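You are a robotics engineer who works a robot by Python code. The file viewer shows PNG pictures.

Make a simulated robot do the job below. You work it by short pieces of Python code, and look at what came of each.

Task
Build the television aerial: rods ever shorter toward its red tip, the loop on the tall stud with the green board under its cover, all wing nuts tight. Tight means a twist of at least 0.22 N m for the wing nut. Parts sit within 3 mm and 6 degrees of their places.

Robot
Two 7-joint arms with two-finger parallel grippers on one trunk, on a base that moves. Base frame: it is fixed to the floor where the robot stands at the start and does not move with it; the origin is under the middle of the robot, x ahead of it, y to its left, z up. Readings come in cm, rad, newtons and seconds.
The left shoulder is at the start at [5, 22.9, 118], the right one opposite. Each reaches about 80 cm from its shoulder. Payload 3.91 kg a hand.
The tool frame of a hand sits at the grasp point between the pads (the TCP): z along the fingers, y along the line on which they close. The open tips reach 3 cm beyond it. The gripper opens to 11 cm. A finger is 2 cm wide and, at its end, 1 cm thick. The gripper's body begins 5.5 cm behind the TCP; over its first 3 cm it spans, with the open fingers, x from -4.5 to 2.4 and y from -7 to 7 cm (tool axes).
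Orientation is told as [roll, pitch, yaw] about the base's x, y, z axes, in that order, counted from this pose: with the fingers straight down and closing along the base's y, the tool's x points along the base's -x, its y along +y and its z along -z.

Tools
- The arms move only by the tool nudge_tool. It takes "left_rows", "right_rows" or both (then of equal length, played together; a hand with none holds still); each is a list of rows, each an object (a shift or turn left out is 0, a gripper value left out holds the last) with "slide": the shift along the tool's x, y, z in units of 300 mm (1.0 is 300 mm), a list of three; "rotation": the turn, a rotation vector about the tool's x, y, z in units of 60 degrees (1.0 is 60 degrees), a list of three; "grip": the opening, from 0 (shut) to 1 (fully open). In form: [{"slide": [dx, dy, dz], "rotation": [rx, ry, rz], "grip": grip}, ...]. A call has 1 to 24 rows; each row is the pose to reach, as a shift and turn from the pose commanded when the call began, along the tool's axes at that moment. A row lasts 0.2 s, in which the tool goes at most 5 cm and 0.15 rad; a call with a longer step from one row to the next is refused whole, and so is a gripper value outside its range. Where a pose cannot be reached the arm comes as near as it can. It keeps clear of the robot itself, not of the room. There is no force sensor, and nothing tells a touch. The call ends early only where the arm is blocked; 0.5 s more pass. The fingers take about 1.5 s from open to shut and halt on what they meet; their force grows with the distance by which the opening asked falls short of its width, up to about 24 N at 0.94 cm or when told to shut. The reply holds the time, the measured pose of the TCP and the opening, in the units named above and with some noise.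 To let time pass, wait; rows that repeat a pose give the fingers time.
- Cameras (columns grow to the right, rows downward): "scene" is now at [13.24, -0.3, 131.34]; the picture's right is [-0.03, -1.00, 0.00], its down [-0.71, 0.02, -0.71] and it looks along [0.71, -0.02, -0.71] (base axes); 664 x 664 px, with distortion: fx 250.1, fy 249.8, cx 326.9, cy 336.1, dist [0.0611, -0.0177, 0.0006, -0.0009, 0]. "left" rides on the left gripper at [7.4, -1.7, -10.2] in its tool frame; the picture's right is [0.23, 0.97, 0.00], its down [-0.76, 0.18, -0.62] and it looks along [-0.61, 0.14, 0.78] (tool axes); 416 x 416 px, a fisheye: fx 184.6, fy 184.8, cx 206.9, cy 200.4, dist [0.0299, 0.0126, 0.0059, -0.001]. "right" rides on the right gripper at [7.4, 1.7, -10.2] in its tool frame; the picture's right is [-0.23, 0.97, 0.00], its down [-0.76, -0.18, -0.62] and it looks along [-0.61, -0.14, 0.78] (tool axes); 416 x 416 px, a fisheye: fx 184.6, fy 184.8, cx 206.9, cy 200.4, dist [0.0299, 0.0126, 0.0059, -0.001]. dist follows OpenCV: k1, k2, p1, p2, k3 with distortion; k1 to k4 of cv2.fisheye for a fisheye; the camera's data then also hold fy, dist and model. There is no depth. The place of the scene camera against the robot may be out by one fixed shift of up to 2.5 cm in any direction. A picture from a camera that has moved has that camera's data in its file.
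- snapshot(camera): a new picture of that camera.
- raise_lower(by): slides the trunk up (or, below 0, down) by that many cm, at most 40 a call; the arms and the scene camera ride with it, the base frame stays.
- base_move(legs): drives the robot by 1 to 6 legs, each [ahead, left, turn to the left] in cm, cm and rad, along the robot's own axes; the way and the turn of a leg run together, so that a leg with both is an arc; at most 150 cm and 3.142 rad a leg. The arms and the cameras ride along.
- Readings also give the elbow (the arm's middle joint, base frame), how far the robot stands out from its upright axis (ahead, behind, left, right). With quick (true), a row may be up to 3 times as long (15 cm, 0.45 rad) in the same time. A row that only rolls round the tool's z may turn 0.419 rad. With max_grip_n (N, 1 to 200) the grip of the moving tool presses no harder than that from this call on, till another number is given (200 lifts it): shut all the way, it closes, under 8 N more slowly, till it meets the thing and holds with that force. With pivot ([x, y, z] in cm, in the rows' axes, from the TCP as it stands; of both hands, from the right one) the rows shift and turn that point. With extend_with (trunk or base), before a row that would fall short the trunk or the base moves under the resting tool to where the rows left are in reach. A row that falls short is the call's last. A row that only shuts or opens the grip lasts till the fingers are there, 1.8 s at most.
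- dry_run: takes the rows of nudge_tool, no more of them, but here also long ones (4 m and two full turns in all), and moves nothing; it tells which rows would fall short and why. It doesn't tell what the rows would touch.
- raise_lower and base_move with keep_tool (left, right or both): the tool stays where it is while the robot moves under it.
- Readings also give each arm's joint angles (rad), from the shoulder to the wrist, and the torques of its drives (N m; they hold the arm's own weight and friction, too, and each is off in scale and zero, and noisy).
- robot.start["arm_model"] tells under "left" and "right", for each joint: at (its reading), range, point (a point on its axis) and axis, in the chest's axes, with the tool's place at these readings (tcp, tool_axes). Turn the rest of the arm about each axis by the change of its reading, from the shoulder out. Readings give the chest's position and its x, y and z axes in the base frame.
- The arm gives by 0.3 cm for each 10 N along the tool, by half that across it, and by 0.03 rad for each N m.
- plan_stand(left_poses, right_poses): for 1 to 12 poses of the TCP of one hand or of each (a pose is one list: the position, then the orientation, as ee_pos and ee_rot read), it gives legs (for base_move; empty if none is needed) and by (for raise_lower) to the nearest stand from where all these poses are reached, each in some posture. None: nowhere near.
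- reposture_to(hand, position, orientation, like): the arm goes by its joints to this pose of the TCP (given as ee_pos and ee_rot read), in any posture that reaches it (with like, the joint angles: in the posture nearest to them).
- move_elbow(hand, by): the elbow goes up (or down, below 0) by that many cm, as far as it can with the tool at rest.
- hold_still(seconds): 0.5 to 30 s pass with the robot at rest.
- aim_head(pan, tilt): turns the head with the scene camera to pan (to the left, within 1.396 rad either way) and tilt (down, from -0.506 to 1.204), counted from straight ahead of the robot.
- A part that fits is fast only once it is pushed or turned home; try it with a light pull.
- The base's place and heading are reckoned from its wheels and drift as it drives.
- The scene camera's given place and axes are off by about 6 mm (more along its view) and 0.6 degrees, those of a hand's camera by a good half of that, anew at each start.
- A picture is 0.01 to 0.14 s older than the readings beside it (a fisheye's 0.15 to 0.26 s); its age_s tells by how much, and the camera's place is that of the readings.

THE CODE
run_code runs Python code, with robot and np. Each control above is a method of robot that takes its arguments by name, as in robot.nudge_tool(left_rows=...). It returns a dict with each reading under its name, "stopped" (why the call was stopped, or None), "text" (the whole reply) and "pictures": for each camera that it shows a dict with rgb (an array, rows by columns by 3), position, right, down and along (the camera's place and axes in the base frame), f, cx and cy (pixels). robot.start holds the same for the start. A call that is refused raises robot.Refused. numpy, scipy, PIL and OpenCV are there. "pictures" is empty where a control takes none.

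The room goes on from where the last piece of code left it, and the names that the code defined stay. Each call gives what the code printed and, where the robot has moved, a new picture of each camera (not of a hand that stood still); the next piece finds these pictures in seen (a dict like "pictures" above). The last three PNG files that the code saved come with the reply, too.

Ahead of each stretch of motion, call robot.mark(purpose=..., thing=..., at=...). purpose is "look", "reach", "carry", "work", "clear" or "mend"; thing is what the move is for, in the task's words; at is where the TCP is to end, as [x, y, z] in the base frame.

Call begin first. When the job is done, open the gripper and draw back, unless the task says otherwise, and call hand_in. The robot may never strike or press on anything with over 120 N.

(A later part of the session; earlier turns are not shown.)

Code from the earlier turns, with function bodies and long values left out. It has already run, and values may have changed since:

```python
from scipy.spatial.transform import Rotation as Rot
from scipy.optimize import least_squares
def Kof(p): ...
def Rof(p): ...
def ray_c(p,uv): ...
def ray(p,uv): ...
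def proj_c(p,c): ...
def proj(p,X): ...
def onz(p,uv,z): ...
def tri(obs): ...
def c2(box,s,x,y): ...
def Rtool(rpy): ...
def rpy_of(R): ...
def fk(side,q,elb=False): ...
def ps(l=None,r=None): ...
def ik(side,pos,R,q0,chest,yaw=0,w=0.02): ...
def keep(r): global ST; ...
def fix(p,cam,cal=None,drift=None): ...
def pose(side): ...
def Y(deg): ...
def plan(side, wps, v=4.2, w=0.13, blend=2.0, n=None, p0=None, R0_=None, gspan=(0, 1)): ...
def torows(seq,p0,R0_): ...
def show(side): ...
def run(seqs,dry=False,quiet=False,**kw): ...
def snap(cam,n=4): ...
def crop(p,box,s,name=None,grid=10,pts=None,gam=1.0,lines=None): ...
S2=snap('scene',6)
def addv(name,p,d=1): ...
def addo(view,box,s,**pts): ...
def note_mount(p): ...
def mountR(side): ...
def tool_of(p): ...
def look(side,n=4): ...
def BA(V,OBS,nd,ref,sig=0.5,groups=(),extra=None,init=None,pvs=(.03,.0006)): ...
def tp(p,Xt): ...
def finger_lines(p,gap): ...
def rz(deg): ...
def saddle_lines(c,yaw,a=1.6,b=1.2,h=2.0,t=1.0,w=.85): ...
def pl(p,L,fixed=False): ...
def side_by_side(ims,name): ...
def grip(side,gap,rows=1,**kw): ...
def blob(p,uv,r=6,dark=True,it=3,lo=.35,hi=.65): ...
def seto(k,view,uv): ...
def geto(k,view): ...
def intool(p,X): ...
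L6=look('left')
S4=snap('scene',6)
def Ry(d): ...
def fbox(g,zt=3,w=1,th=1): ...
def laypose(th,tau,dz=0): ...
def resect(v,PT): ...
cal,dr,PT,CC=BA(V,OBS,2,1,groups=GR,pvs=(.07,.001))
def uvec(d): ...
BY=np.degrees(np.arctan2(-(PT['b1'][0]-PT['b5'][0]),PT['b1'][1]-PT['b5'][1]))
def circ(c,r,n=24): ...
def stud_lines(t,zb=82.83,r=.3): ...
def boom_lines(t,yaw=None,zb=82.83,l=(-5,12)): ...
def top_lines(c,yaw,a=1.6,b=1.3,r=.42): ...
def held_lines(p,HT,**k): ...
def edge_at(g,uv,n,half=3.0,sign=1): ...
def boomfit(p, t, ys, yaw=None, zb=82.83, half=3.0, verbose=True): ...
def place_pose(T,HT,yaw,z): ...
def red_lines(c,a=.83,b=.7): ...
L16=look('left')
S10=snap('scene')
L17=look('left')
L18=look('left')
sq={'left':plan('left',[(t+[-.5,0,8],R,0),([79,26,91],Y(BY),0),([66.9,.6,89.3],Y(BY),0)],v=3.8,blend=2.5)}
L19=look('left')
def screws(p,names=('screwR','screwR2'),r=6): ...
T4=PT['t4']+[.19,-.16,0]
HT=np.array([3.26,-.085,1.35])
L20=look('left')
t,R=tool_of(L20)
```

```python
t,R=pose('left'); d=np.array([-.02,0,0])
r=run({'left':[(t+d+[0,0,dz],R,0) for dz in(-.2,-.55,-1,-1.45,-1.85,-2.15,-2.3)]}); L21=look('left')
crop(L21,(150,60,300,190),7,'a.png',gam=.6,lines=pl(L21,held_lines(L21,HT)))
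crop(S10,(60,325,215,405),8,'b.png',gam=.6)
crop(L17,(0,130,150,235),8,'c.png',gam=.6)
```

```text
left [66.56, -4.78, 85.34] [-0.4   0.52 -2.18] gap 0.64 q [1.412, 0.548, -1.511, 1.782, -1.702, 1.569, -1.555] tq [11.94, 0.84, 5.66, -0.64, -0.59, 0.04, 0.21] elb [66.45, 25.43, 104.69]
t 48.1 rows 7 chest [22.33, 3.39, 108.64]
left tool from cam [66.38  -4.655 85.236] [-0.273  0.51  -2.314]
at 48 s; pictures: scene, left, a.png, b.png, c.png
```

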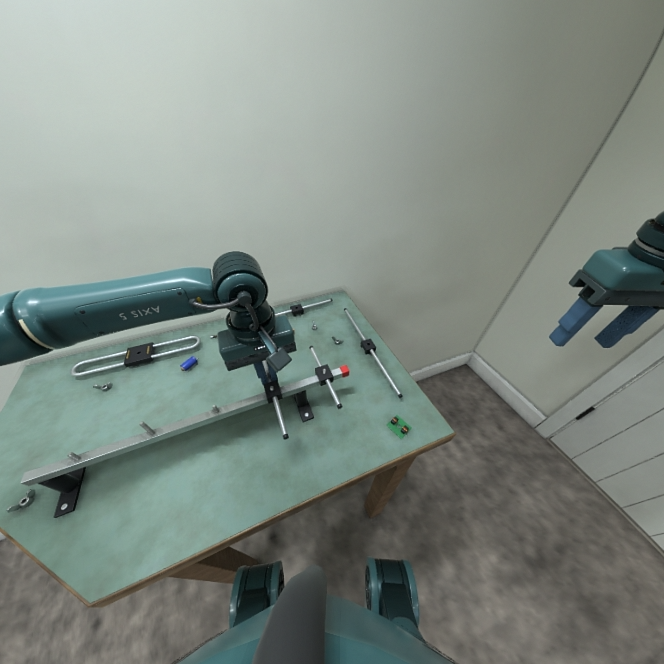

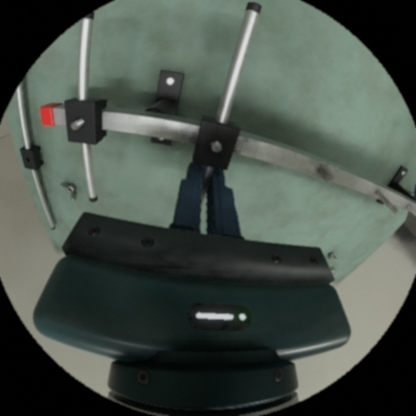

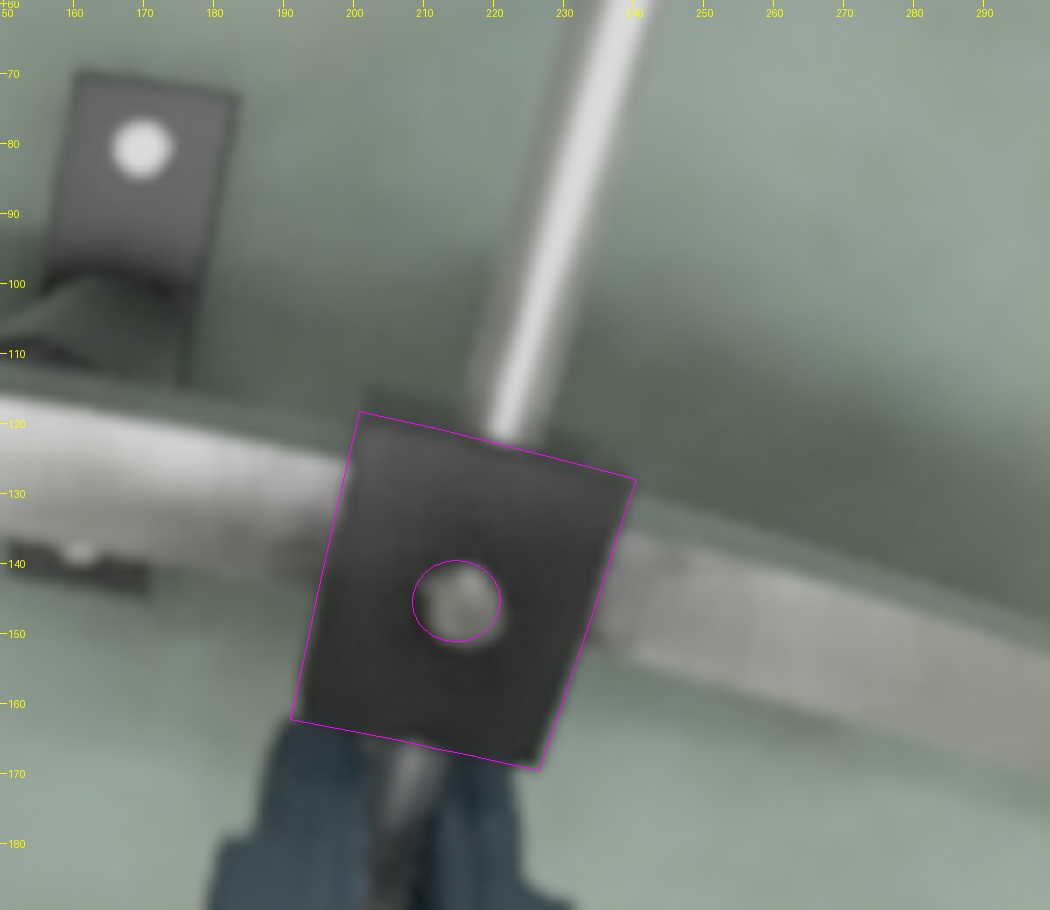

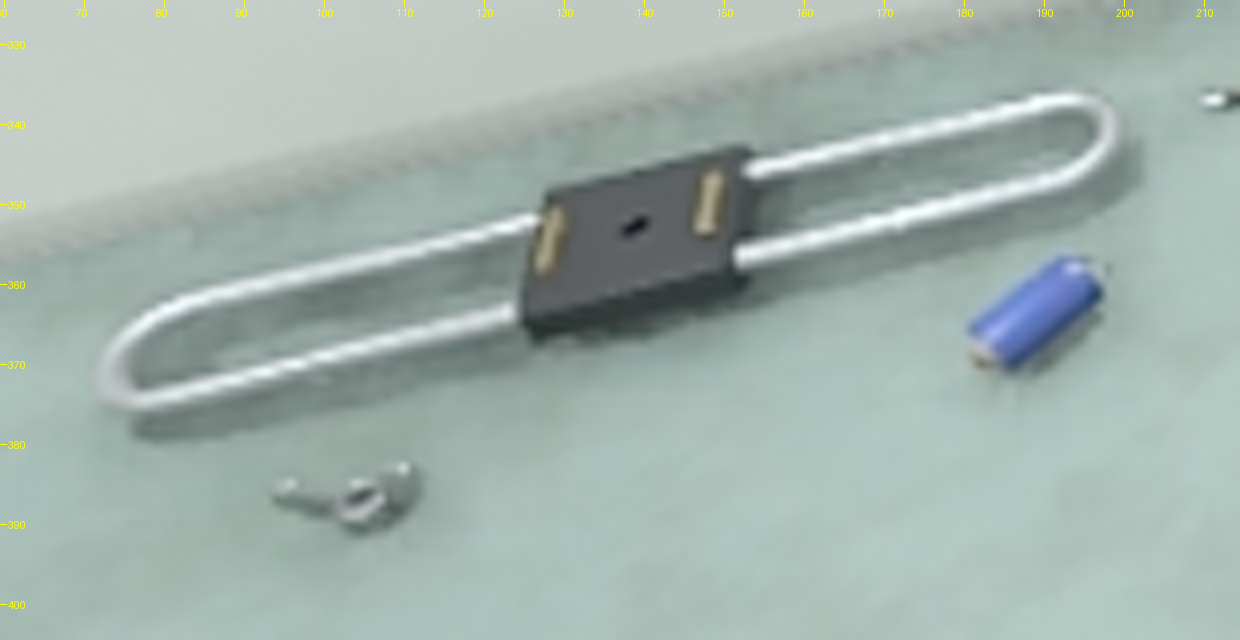

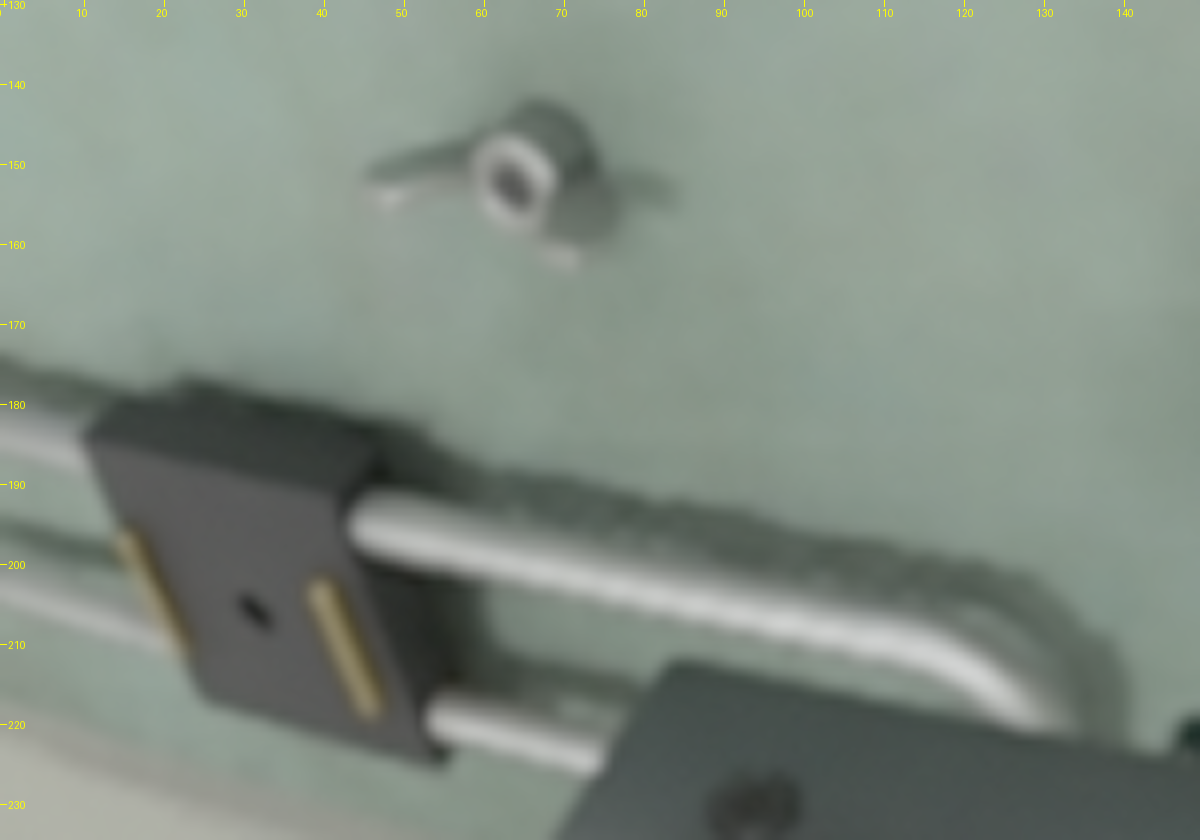

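```python
qa,qb,qc=fix(L17,'left'),fix(S10,'scene'),fix(L16,'left')
LP={}
for nm,a,b,c in (('h',(255,611),(635,226),(333,864)),('n-',(84,437),(733,270),(264,790)),('n+',(338,496),(522,318),(388,812)),('f+',(442,770),(546,190),(403,928)),('f-',(203,698),(742,146),(290,903)),
  ('br+n',(320,585),(545,270),(374,852)),('br+f',(373,715),(556,212),(382,906)),('br-n',(128,535),(706,233),(280,834)),('br-f',(186,660),(713,173),(291,886)),
  ('hub',(513,184),(361,499),(485,705)),('w-',(388,199),(403,467),(438,706)),('w+',(563,260),(286,487),(512,731))):
    LP[nm],res=tri([(qa,c2((0,130),8,*a)),(qb,c2((60,325),8,*b)),(qc,c2((10,0),4.5,*c))]); print(nm,LP[nm],res)
for a in((500,545),(700,590),(900,632),(470,725),(580,752)): print('tube',onz(qa,c2((0,130),8,*a),77.15))
for a in((103,380),(1116,118),(300,277),(300,370),(900,136),(900,215)): print('tube',onz(qb,c2((60,325),8,*a),77.15))
def nut_lines(c,yaw,zt=.8,r=.62):
    c=np.array(c);L=[circ(c,r),circ(c,.3),circ(c-[0,0,zt],r)]
    for s in(-1,1):
        L.append(c+np.array([[s*.5,0,-zt+.1],[s*1.55,0,.1],[s*1.55,0,.75],[s*1.0,0,.85],[s*.5,0,0]])@rz(yaw).T)
    return L
yn=np.degrees(np.arctan2(*(LP['w+']-LP['w-'])[[1,0]])); print(yn,np.linalg.norm(LP['w+']-LP['w-']))
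side_by_side([crop(L17,(40,135,90,172),14,gam=.8,grid=5),crop(L17,(40,135,90,172),14,gam=.8,grid=5,lines=pl(L17,nut_lines(LP['hub'],yn)))],'a.png')
side_by_side([crop(S10,(3,483,45,518),16,gam=.8,grid=5),crop(S10,(3,483,45,518),16,gam=.8,grid=5,lines=pl(S10,nut_lines(PT['n1']+[.2,-.1,.15],129)))],'b.png')
```

```text
h [90.225 20.075 77.38 ] [[1.3, -2.3], [-0.7, -1.6], [-0.4, -0.8]]
n- [87.558 17.605 77.161] [[1.6, -3.0], [-0.6, -2.0], [-0.3, -0.8]]
n+ [87.895 22.733 77.121] [[1.5, -3.1], [-0.6, -1.5], [-0.5, -0.2]]
f+ [92.887 22.499 77.347] [[0.8, -2.6], [-0.7, -1.5], [-0.3, -0.4]]
f- [92.543 17.449 77.383] [[1.0, -2.2], [-0.7, -1.5], [-0.3, -0.7]]
br+n [89.22  22.123 77.547] [[1.6, -2.6], [-0.7, -1.8], [-0.5, -0.9]]
br+f [91.555 22.024 77.642] [[1.2, -2.7], [-0.8, -1.9], [-0.3, -1.0]]
br-n [88.988 18.173 77.564] [[1.6, -2.4], [-0.7, -2.0], [-0.4, -1.2]]
br-f [91.357 18.045 77.654] [[1.1, -2.2], [-0.7, -1.7], [-0.3, -0.9]]
hub [83.856 26.364 76.107] [[2.2, -2.4], [-0.1, -1.9], [-0.3, -1.2]]
w- [83.737 25.071 76.846] [[2.1, -2.6], [-0.2, -1.7], [-0.4, -0.8]]
w+ [84.224 27.594 76.947] [[2.3, -3.0], [-0.2, -1.9], [-0.4, -1.0]]
tube [88.711 25.077 77.15 ]
tube [88.904 28.163 77.15 ]
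tube [89.065 30.921 77.15 ]
tube [92.448 22.988 77.15 ]
tube [92.523 25.027 77.15 ]
tube [89.451 32.223 77.15 ]
tube [88.866  7.23  77.15 ]
tube [91.531 28.19  77.15 ]
tube [87.694 27.649 77.15 ]
tube [90.722 13.161 77.15 ]
tube [87.211 13.217 77.15 ]
79.06558992846101 2.57161217042417
at 48 s; pictures: a.png, b.png
```

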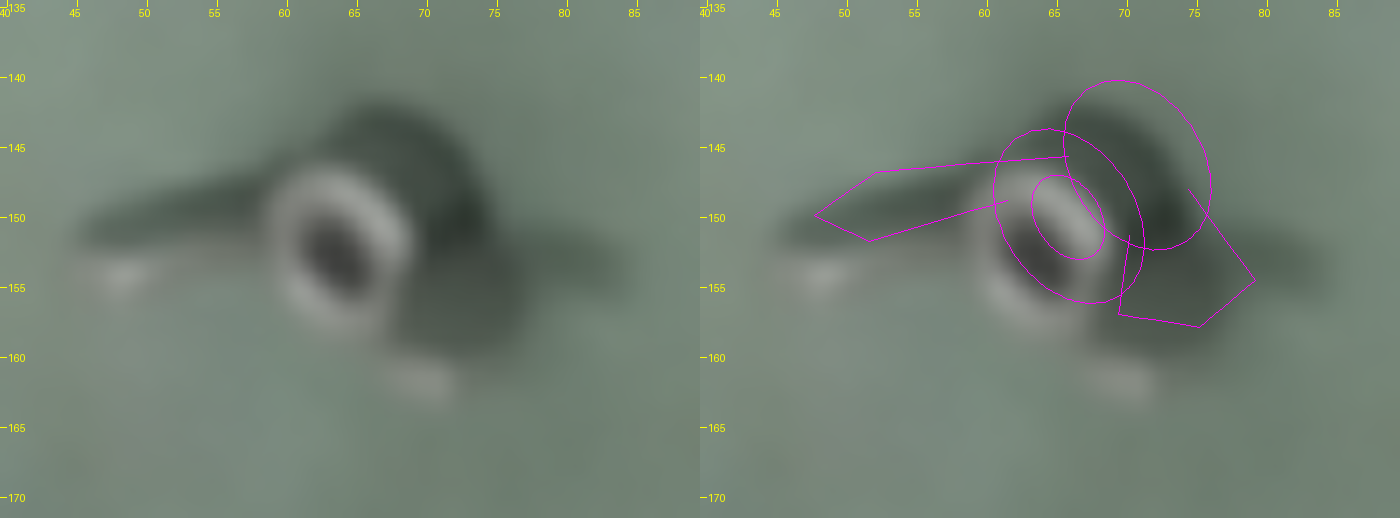

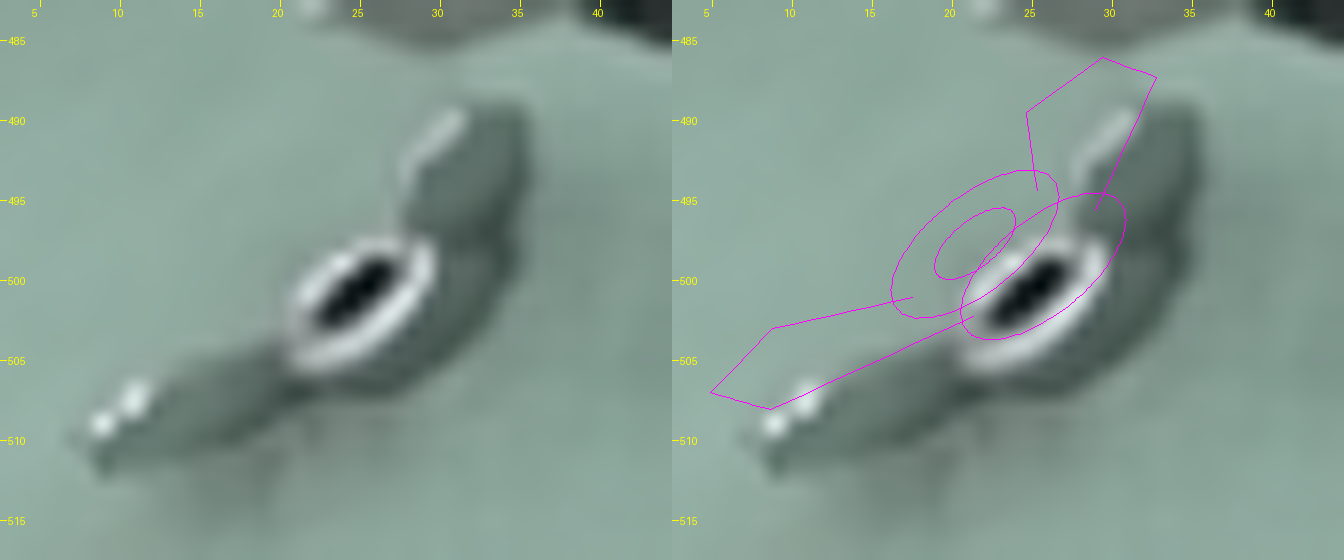

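```python
crop(S2,(0,395,170,440),7,'a.png',gam=.8)
crop(S2,(480,400,620,450),8,'b.png',gam=.8)
crop(S4,(280,195,390,345),6,'c.png',gam=.7)
q=CC['S2']
for uv in((200,304),(300,304),(400,305)): print('table back',onz(q,uv,75.75))
```

```text
table back [97.533 35.371 75.75 ]
table back [96.925  5.623 75.75 ]
table back [ 95.576 -24.403  75.75 ]
at 48 s; pictures: a.png, b.png, c.png
```

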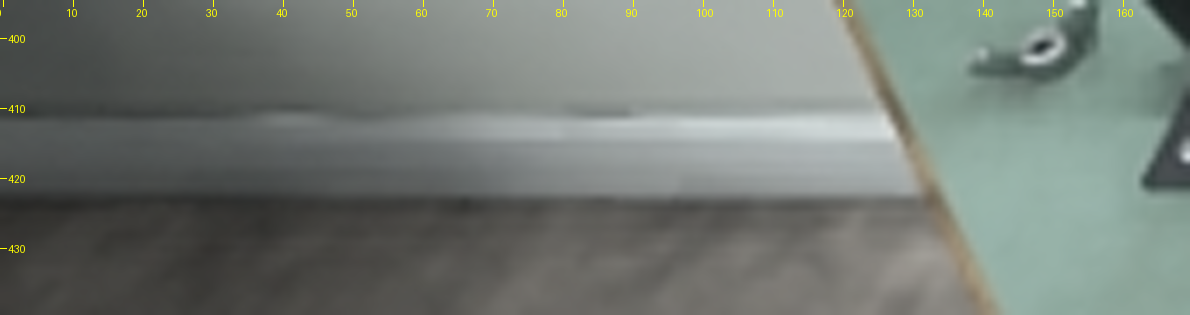

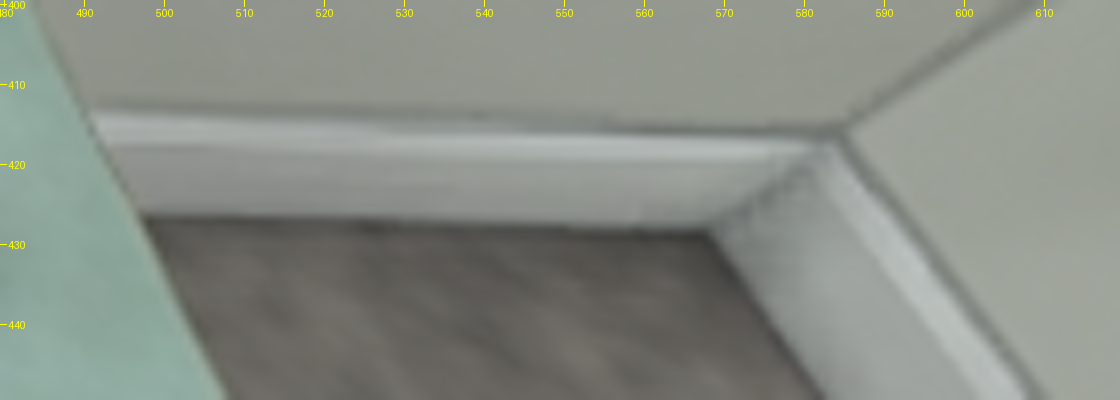

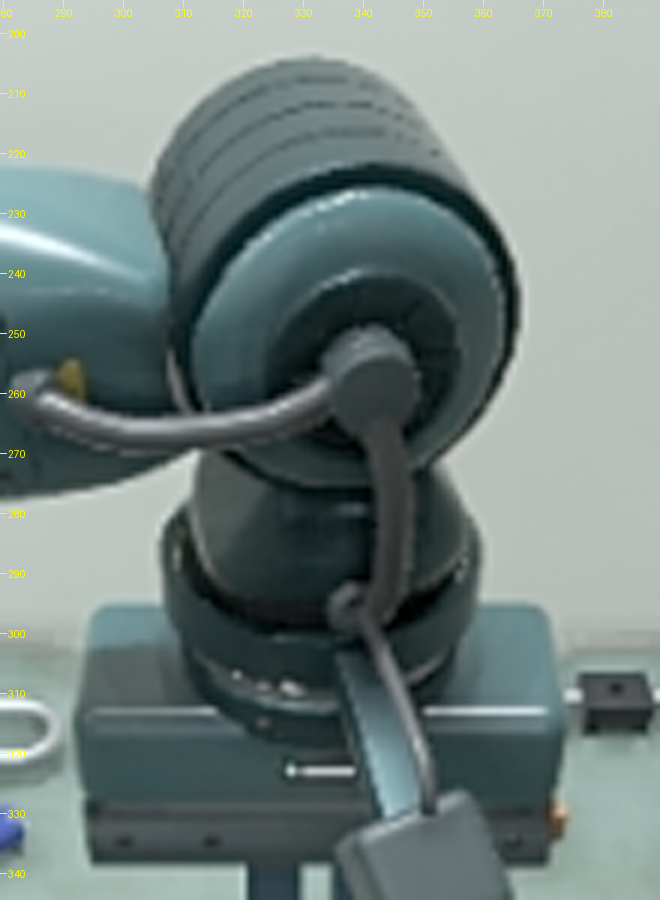

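```python
q=CC['S2']
for uv in((30,422.8),(120,422.8),(505,426.7),(565,428.5)): print('skirting foot',onz(q,uv,0))
for h in(8,10,12): print(h,[onz(q,uv,h)[:2] for uv in((30,411),(120,410.3),(505,413.3),(565,415.2))])
q=fix(S4,'scene')
for uv in((292,313),(373.3,313)):
    d=ray(q,uv); X=q['position']+d*(63.8-2.4-q['position'][0])/d[0]; print(intool(L6,X))
print(onz(fix(L16,'left'),c2((10,0),4.5,100,915),75.75),onz(fix(L16,'left'),c2((10,0),4.5,280,968),75.75))
```

```text
skirting foot [101.388 145.137   0.   ]
skirting foot [ 99.601 101.478   0.   ]
skirting foot [ 92.528 -90.63    0.   ]
skirting foot [  91.477 -118.774   -0.   ]
8 [array([103.286, 140.303]), array([101.972,  98.341]), array([ 95.487, -88.328]), array([  94.335, -115.574])]
10 [array([102.12 , 137.834]), array([100.828,  96.603]), array([ 94.456, -86.811]), array([  93.325, -113.582])]
12 [array([100.953, 135.364]), array([99.685, 94.865]), array([ 93.426, -85.294]), array([  92.314, -111.59 ])]
[  2.556   5.122 -10.511]
[  2.203  -5.415 -10.241]
[97.563  2.803 75.75 ] [98.502 14.008 75.75 ]
at 48 s; pictures: none, as the robot has not moved
```

```python
robot.mark(purpose="clear",thing="second shortest rod",at=[66.5,-4.6,91])
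r=grip('left',2.8); look('left',1)
t,R=pose('left')
robot.mark(purpose="reach",thing="loop",at=[90.2,24.4,79.1])
sq={'left':plan('left',[(t+[0,0,5],R,2.8),([85,21,88],Y(86.2),6.2),([90,24.3,84.5],Y(86.2),6.2)],v=3.8,blend=1.5)}
run(sq,dry=True); r=run(sq); L22=look('left')
crop(L22,(140,0,330,235),5,'a.png',gam=.6)
```

```text
left [66.69, -4.6, 85.23] [-0.23  0.29 -2.23] gap 2.83 q [1.41, 0.548, -1.515, 1.78, -1.707, 1.569, -1.557] tq [12.12, 0.02, 6.0, 0.76, 0.06, 0.06, 0.25] elb [66.45, 25.43, 104.69]
left tool from cam [66.694 -4.621 85.149] [-0.127  0.136 -2.153]
18 every row is in reach
left [90.2, 24.51, 84.58] [-0.06  0.17 86.06] gap 6.23 q [1.374, 0.939, -1.408, 1.054, -1.67, 1.515, -1.138] tq [12.19, 1.75, 5.35, 0.26, 0.19, 0.11, 0.18] elb [63.05, 37.34, 105.4]
t 53.2 rows 18 chest [22.36, 3.34, 109.04]
left tool from cam [90.164 24.46  84.512] [-0.013  0.134 85.903]
at 53 s; pictures: scene, left, a.png
```

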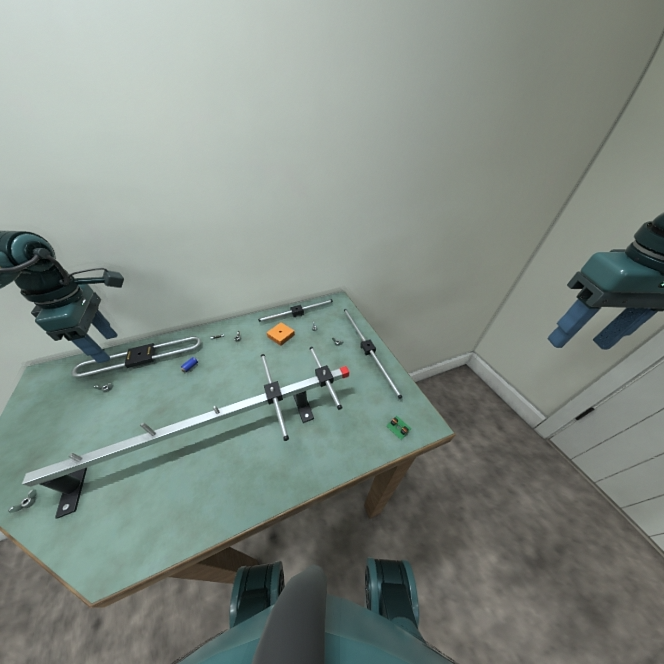

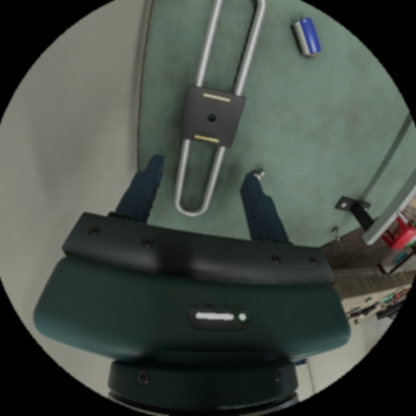

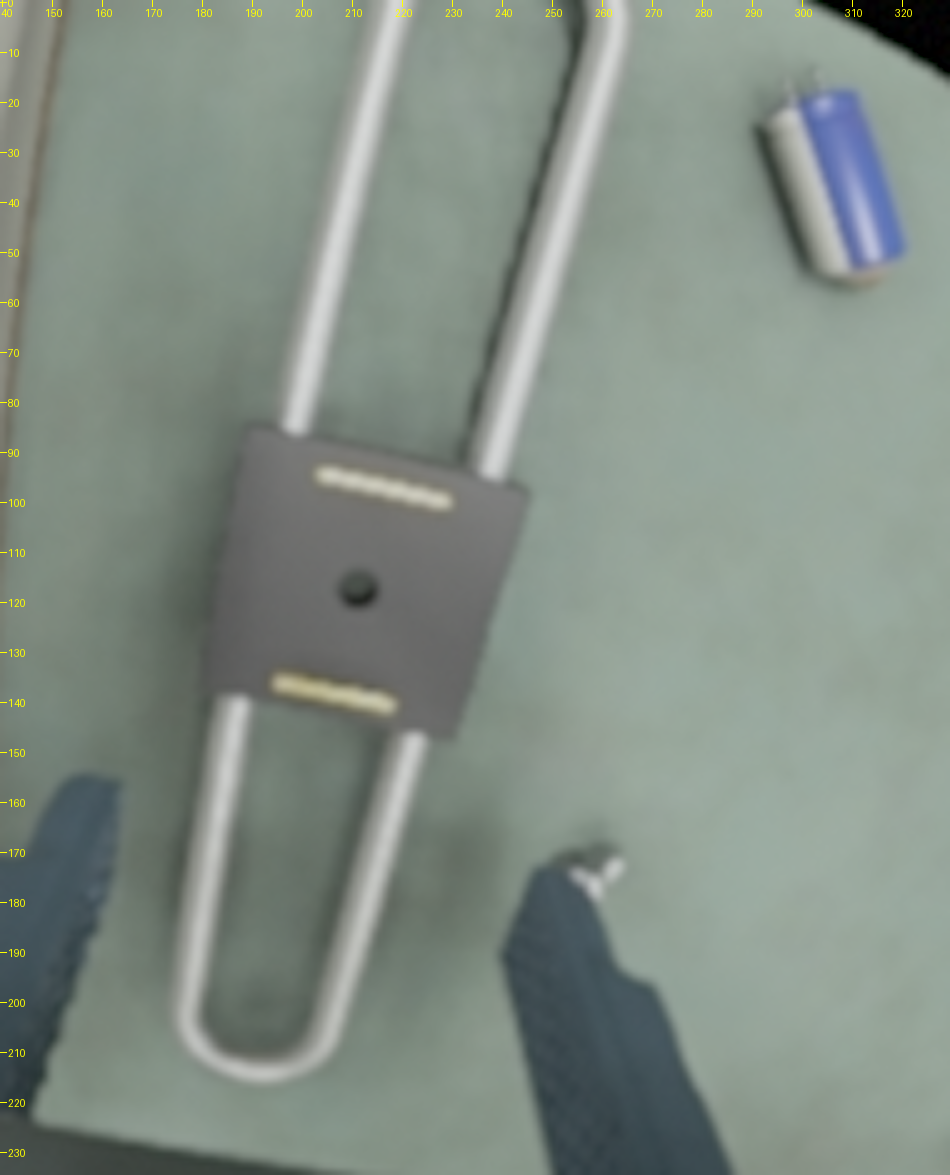

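```python
q=fix(L22,'left'); cb=lambda x,y:c2((140,0),5,x,y)
Lh=onz(q,blob(L22,cb(358,589),6),77.65); cs=np.array([onz(q,cb(*a),77.65) for a in((247,422),(531,492),(454,741),(201,690))])
print(Lh,cs,cs.mean(0),[np.linalg.norm(cs[i]-cs[i-1]) for i in range(4)])
ta=np.array([onz(q,cb(*a),77.15) for a in((376,100),(297,420),(234,710),(193,960))]);tb=np.array([onz(q,cb(*a),77.15) for a in((588,100),(493,465),(410,750),(342,970))])
print(ta,tb); yL=np.degrees(np.arctan2(*((ta[-1]+tb[-1]-ta[0]-tb[0])[[1,0]]))); print(yL)
print([onz(q,cb(*a),77.9) for a in((317,472),(452,503),(273,681),(396,707))])
g=Lh+4.1*uvec(yL); g[2]=79.1
r=run({'left':plan('left',[(g,Y(yL),5.8)],v=2.2)}); L23=look('left')
crop(L23,(140,40,300,235),6,'a.png',gam=.6)
```

```text
[90.195 20.649 77.65 ] [[92.634 17.842 77.65 ]
 [87.511 18.204 77.65 ]
 [87.835 23.295 77.65 ]
 [92.895 23.001 77.65 ]] [90.219 20.585 77.65 ] [np.float64(5.16594820412087), np.float64(5.135533122221713), np.float64(5.10112514424381), np.float64(5.068125471462406)]
[[91.379 11.866 77.15 ]
 [91.799 17.719 77.15 ]
 [92.24  23.524 77.15 ]
 [92.591 29.861 77.15 ]] [[87.939 11.035 77.15 ]
 [88.199 17.906 77.15 ]
 [88.583 23.843 77.15 ]
 [89.049 29.608 77.15 ]]
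86.3649707456181
[array([91.304, 18.534, 77.9  ]), array([88.896, 18.672, 77.9  ]), array([91.533, 22.543, 77.9  ]), array([89.141, 22.699, 77.9  ])]
left [90.43, 24.56, 79.21] [ 0.11  0.11 86.63] gap 5.83 q [1.304, 0.899, -1.464, 0.974, -1.648, 1.395, -1.166] tq [12.56, 2.47, 4.82, -0.03, 0.03, -0.03, 0.25] elb [63.21, 36.12, 103.73]
t 54.5 rows 5 chest [22.36, 3.34, 109.04]
left tool from cam [90.381 24.571 79.041] [ 0.037  0.234 86.457]
at 55 s; pictures: scene, left, a.png
```

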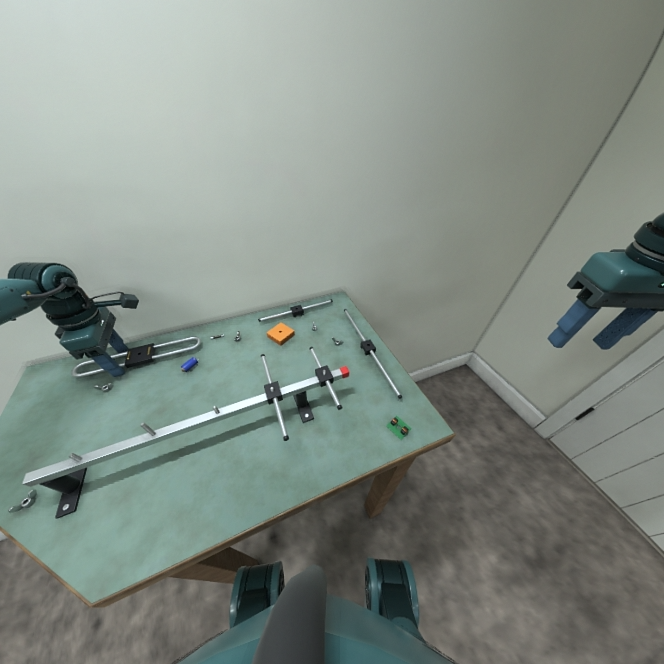

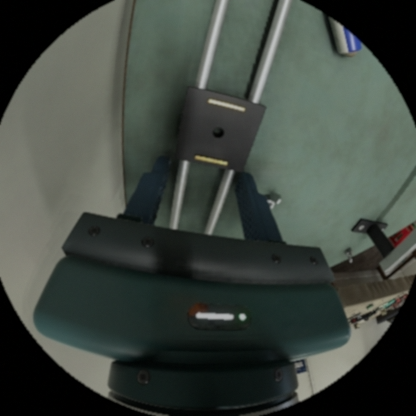

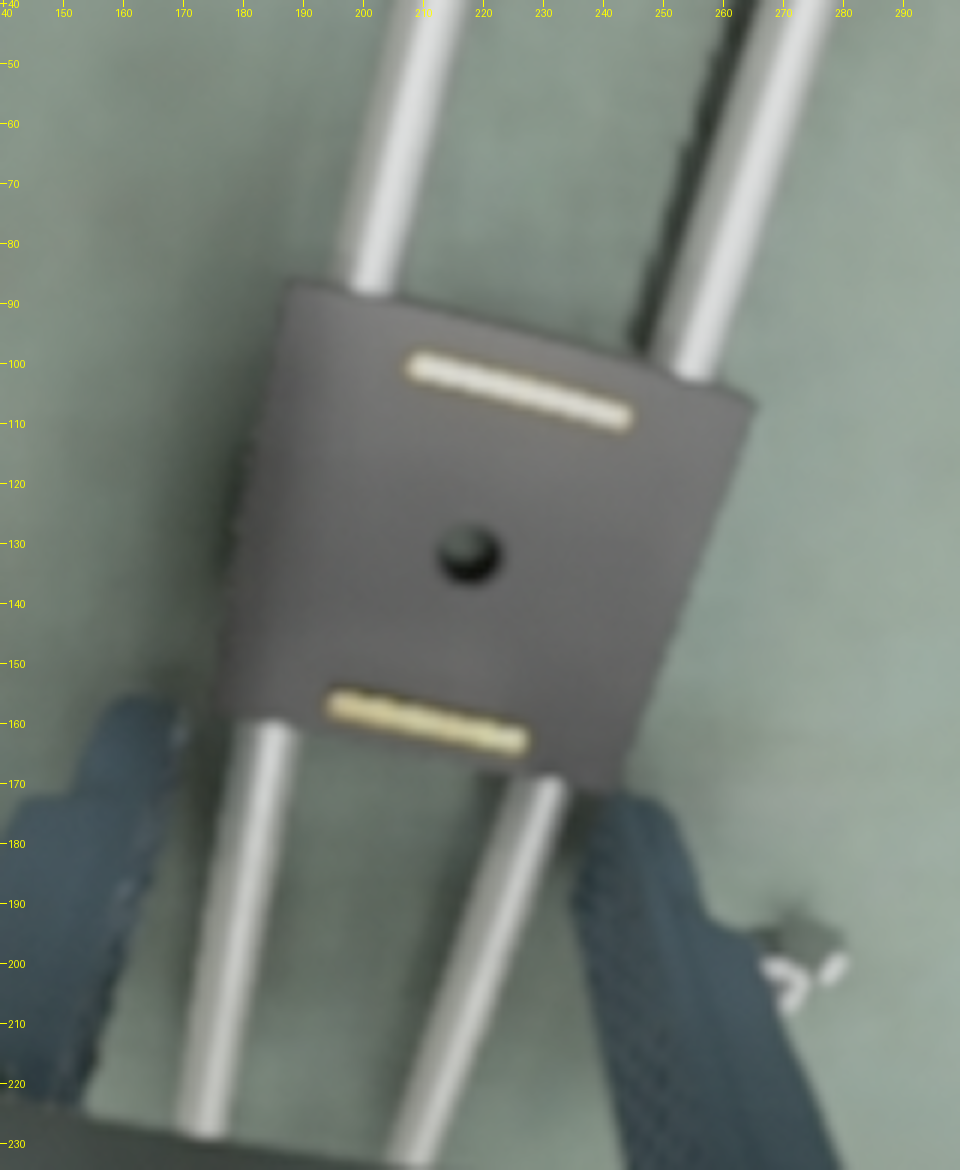

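```python
r=grip('left',0); L24=look('left')
t,R=pose('left')
robot.mark(purpose="carry",thing="loop",at=[68.1,14.3,85.4])
r=run({'left':plan('left',[(t+[-.5,0,3],R,0)],v=1.6)}); L25=look('left')
side_by_side([crop(L24,(160,60,280,235),5.5,gam=.6),crop(L25,(160,60,280,235),5.5,gam=.6)],'a.png')
print(blob(L23,[217.7,132],8),blob(L24,[217.7,132],8),blob(L25,[217.7,132],8))
```

```text
left [90.44, 24.55, 79.21] [ 0.11  0.11 86.63] gap 4.29 q [1.304, 0.899, -1.464, 0.974, -1.649, 1.395, -1.164] tq [12.8, 3.29, 4.85, 0.23, 0.19, 0.03, 0.18] elb [63.21, 36.12, 103.73]
left tool from cam [90.389 24.558 79.035] [-0.013  0.192 86.472]
left [89.76, 24.65, 82.15] [ 0.11  0.11 86.63] gap 4.29 q [1.351, 0.942, -1.454, 1.059, -1.651, 1.456, -1.126] tq [13.05, 2.5, 5.36, -0.17, 0.19, 0.09, 0.15] elb [62.91, 37.28, 104.97]
t 56.7 rows 4 chest [22.36, 3.33, 109.04]
left tool from cam [89.879 24.312 82.22 ] [ 0.156  0.112 86.553]
[218.472 133.242] [218.465 134.35 ] [218.006 133.971]
at 57 s; pictures: scene, left, a.png
```

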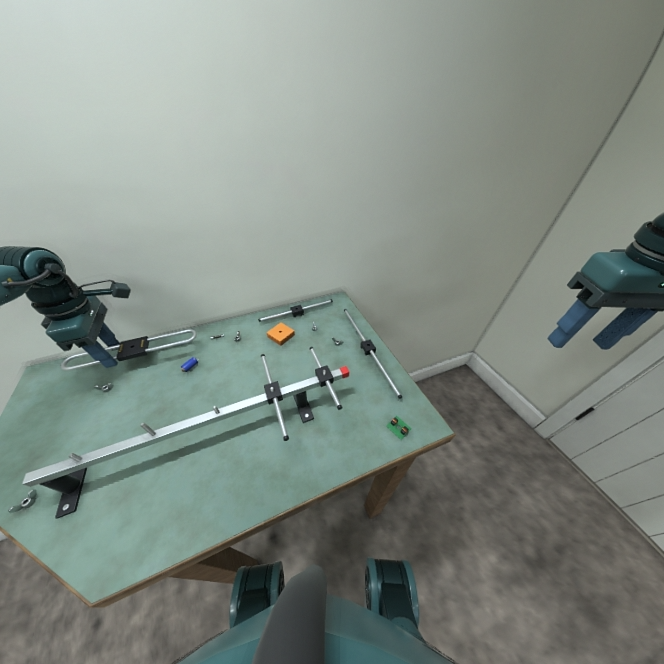

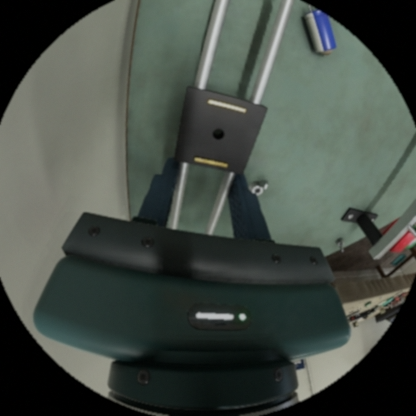

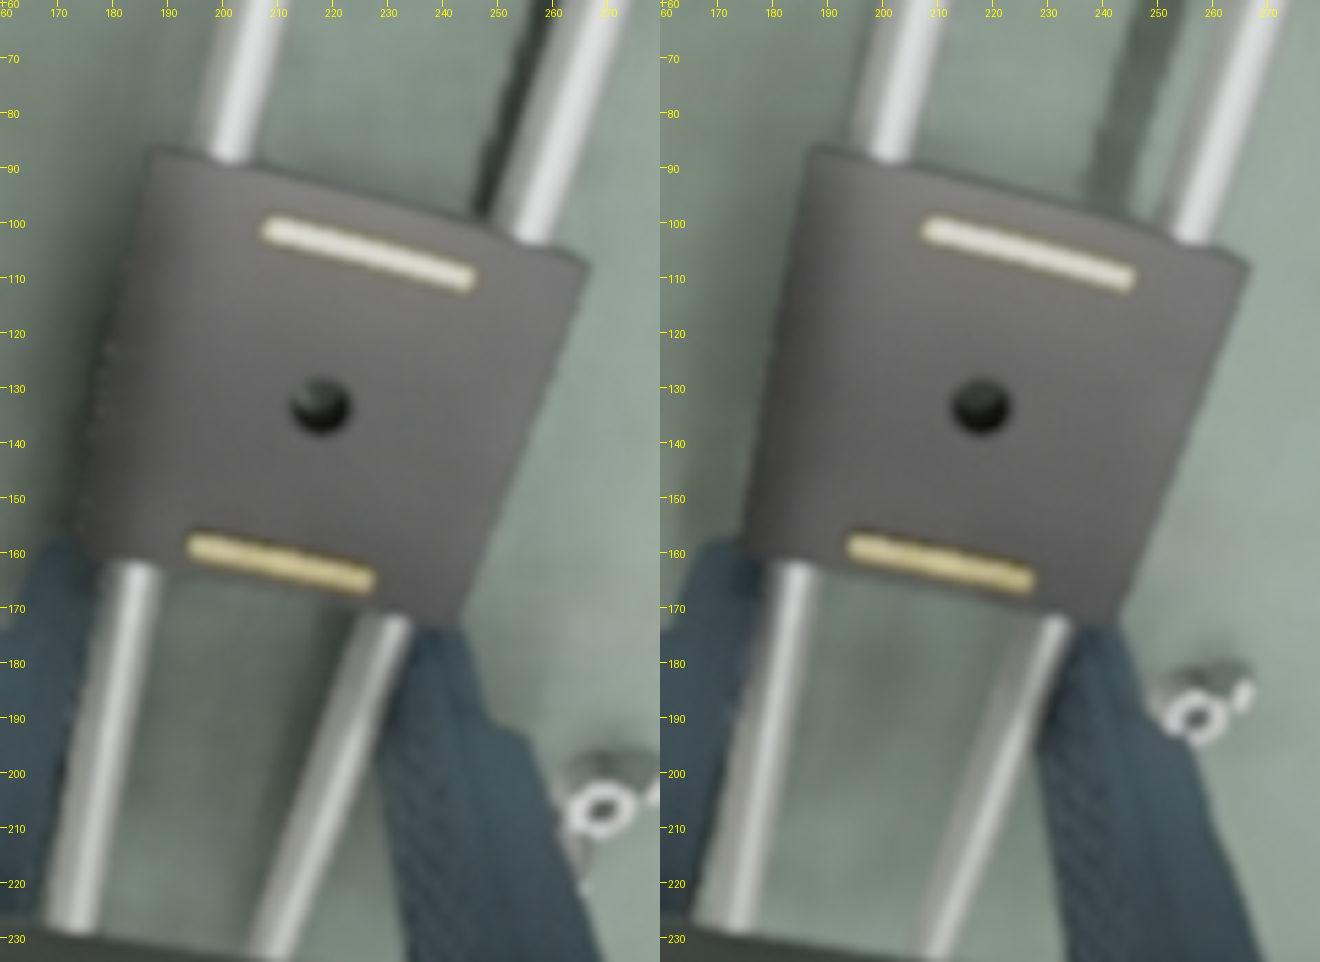

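```python
def toolcam(p):
    # camera in the tool frame
    q=fix(p,p['cam']); t,R=tool_of(p); o=dict(q); o['position']=(q['position']-t)@R; o['right'],o['down'],o['along']=(R.T@Rof(q)).T; return o
def pnp(q,Xo,U,x0,free=range(6),prior=None):
    Xo=np.array(Xo,float);U=np.array(U,float);x0=np.array(x0,float);free=list(free)
    def full(y): x=x0.copy();x[free]=y;return x
    def f(y):
        x=full(y); r=(proj(q,x[:3]+Xo@Rot.from_rotvec(np.radians(x[3:])).as_matrix().T)-U).ravel()
        return r if prior is None else np.r_[r,.3*(x-x0)/np.array(prior)]
    s=least_squares(f,x0[free]); return full(s.x),np.sqrt(np.mean(s.fun**2))
U23=[c2((140,40),6,*a) for a in((286,277),(760,403),(620,797),(208,716),(469,554),(407,362),(632,418),(329,701),(528,742))]
U25=[c2((160,60),5.5,a[0]-660,a[1]) for a in((807,143),(1254,267),(1116,630),(736,557),(981,407),(922,228),(1135,281),(848,543),(1033,582))]
q=toolcam(L23); X23=np.array([onz(q,u_,1.42 if i<5 else 1.17) for i,u_ in enumerate(U23)]); print(X23,X23[:4].mean(0))
Xo=X23-X23[4]; x,e=pnp(toolcam(L25),Xo,U25,np.r_[X23[4],0,0,0]); print(x,e)
HL=x[:3].copy()
t,R=pose('left')
sq={'left':plan('left',[([86,24,90],Y(80),0),([68.3,19.8,90.6],Y(BY),0)],v=3.5,w=.12,blend=2)}
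for p_,R_,g in sq['left']: print(p_,p_+R_@[16.7,0,2.3],p_+R_@[-8.6,0,2.3])
r=run(sq); L26=look('left')
crop(L26,(80,40,350,200),5,'a.png',gam=.8,lines=pl(L26,sum([stud_lines(PT[k]+[.1,-.1,0]) for k in('t2','t3','t1')],[])+[tp(L26,l) for l in top_lines(HL,0,2.55,2.55)]))
```

```text
[[ 6.686 -2.622  1.42 ]
 [ 6.681  2.379  1.42 ]
 [ 1.7    2.458  1.42 ]
 [ 1.645 -2.604  1.42 ]
 [ 4.215 -0.134  1.42 ]
 [ 6.122 -1.272  1.17 ]
 [ 6.146  1.059  1.17 ]
 [ 2.251 -1.262  1.17 ]
 [ 2.265  1.075  1.17 ]] [ 4.178 -0.097  1.42 ]
[ 4.212 -0.157  1.076  1.103  1.374  0.392] 0.1977959573369067
[89.504 24.282 82.973] [88.31   7.62  80.702] [90.11  32.856 80.657]
[88.378 24.191 85.228] [86.634  7.58  82.949] [89.27  32.742 82.917]
[86.881 24.059 88.088] [84.406  7.543 85.796] [88.153 32.564 85.784]
[85.414 23.841 89.767] [81.729  7.552 87.467] [87.312 32.229 87.467]
[83.982 23.521 90.063] [78.447  7.765 87.763] [86.833 31.635 87.763]
[82.556 23.183 90.117] [75.244  8.169 87.817] [86.322 30.914 87.817]
[81.131 22.845 90.165] [72.138  8.773 87.865] [85.762 30.091 87.865]
[79.705 22.506 90.213] [69.152  9.564 87.913] [85.14  29.171 87.913]
[78.28  22.168 90.262] [66.306 10.526 87.962] [84.446 28.163 87.962]
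[76.854 21.83  90.31 ] [63.62  11.644 88.01 ] [83.669 27.075 88.01 ]
[75.428 21.491 90.358] [61.109 12.897 88.058] [82.802 25.917 88.058]
[74.003 21.153 90.407] [58.789 14.265 88.107] [81.837 24.7   88.107]
[72.577 20.815 90.455] [56.672 15.724 88.155] [80.768 23.436 88.155]
[71.151 20.477 90.503] [54.766 17.251 88.203] [79.589 22.138 88.203]
[69.726 20.138 90.552] [53.078 18.821 88.252] [78.299 20.817 88.252]
[68.656 19.885 90.588] [51.957 20.011 88.288] [77.256 19.819 88.288]
[68.3 19.8 90.6] [51.611 20.408 88.3  ] [76.894 19.487 88.3  ]
left [68.14, 19.97, 90.6] [ 0.11 -0.29 -1.95] gap 4.29 q [1.4, 1.356, -1.36, 2.15, -1.583, 1.627, -1.993] tq [6.46, 1.44, 5.69, -0.42, 0.19, 0.14, 0.27] elb [55.14, 47.0, 107.97]
t 60.5 rows 17 chest [22.36, 3.34, 109.04]
left tool from cam [68.044 19.872 90.557] [ 0.092 -0.265 -2.028]
at 61 s; pictures: scene, left, a.png
```

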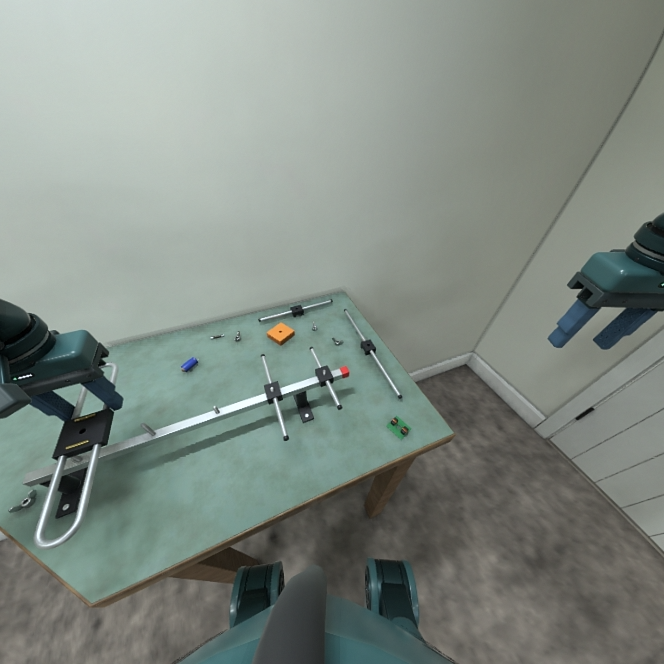

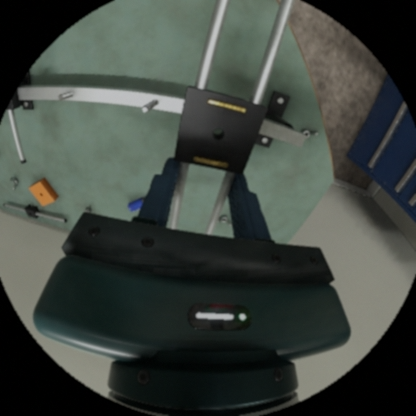

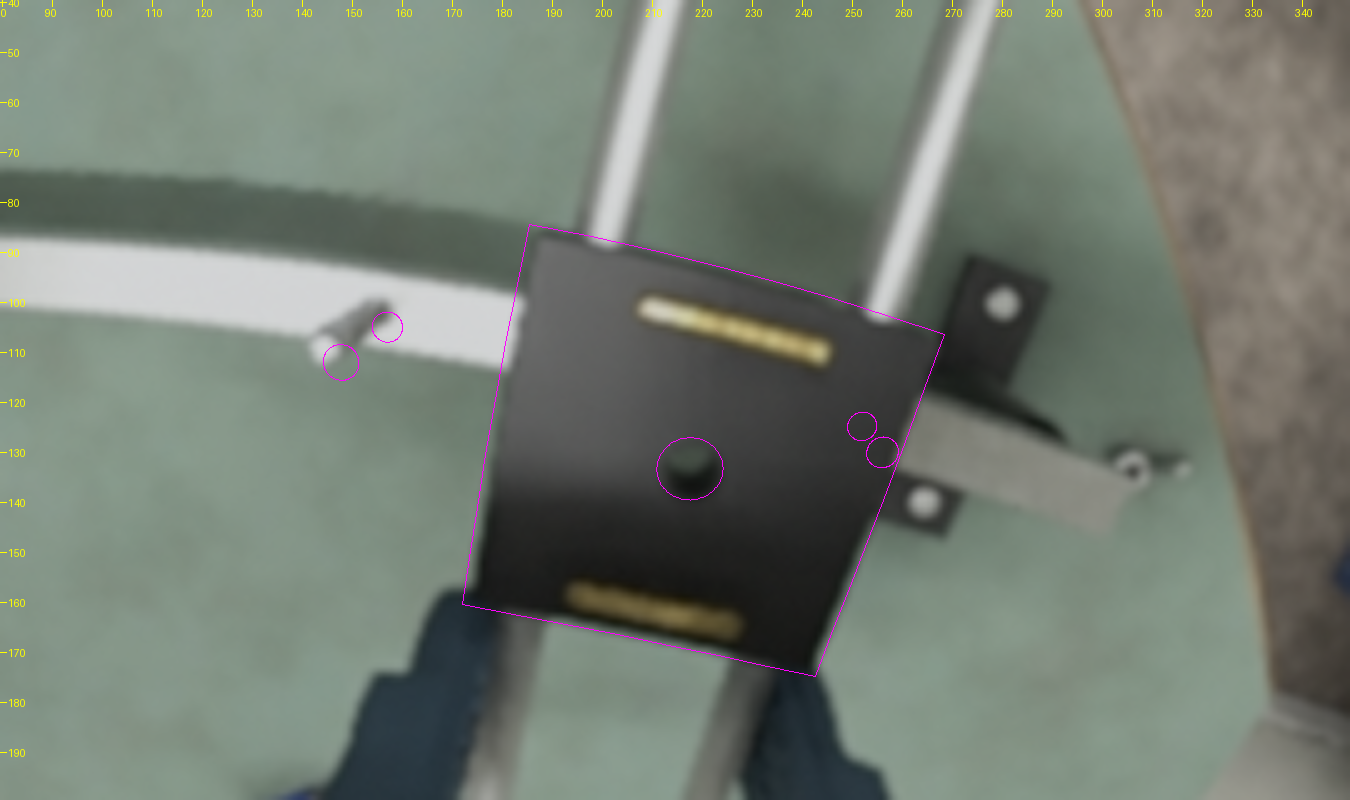

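```python
q=fix(L26,'left')
o=boomfit(L26,PT['t2']+[-.15,0,0],[-10,-8,-6,-4,-3,1.5,2,12,13,14],half=4)
for k,uv in(('screwL',(280,100.3)),('screwL2',(264.3,139.7))):
    b=blob(L26,uv,5,False); print(k,b,onz(q,b,76.35)-PT[k])
T2=onz(q,[144.4,109],86.0); print(T2,T2-PT['t2'],onz(q,[154.8,102.2],82.83)-PT['b2'])
side_by_side([crop(L26,(132,88,167,123),18,gam=1.2,grid=5),crop(L26,(132,88,167,123),18,gam=1.2,grid=5,lines=pl(L26,stud_lines(T2)))],'a.png')
side_by_side([crop(L26,(52,78,87,113),18,gam=1.2,grid=5),crop(L26,(52,78,87,113),18,gam=1.2,grid=5,lines=pl(L26,stud_lines(PT['t3']+[-.15,-.35,0])))],'b.png')
```

```text
[[-10.     -8.     -6.     -4.     -3.      1.5     2.     12.     13.     14.   ]
 [ -0.129  -0.096  -0.08   -0.079  -0.076  -0.043  -0.031  -0.077  -0.08    0.04 ]
 [ -0.164  -0.154  -0.139  -0.115  -0.103  -0.079  -0.08    0.017  -0.018  -0.064]
 [ -0.146  -0.125  -0.11   -0.097  -0.089  -0.061  -0.055  -0.03   -0.049  -0.012]]
screwL [280.112 100.274] [-0.001 -0.238  0.005]
screwL2 [264.39  139.917] [-0.047 -0.284  0.004]
[63.808 14.113 86.   ] [-0.127 -0.404 -0.004] [-0.036 -0.387 -0.001]
at 61 s; pictures: a.png, b.png
```

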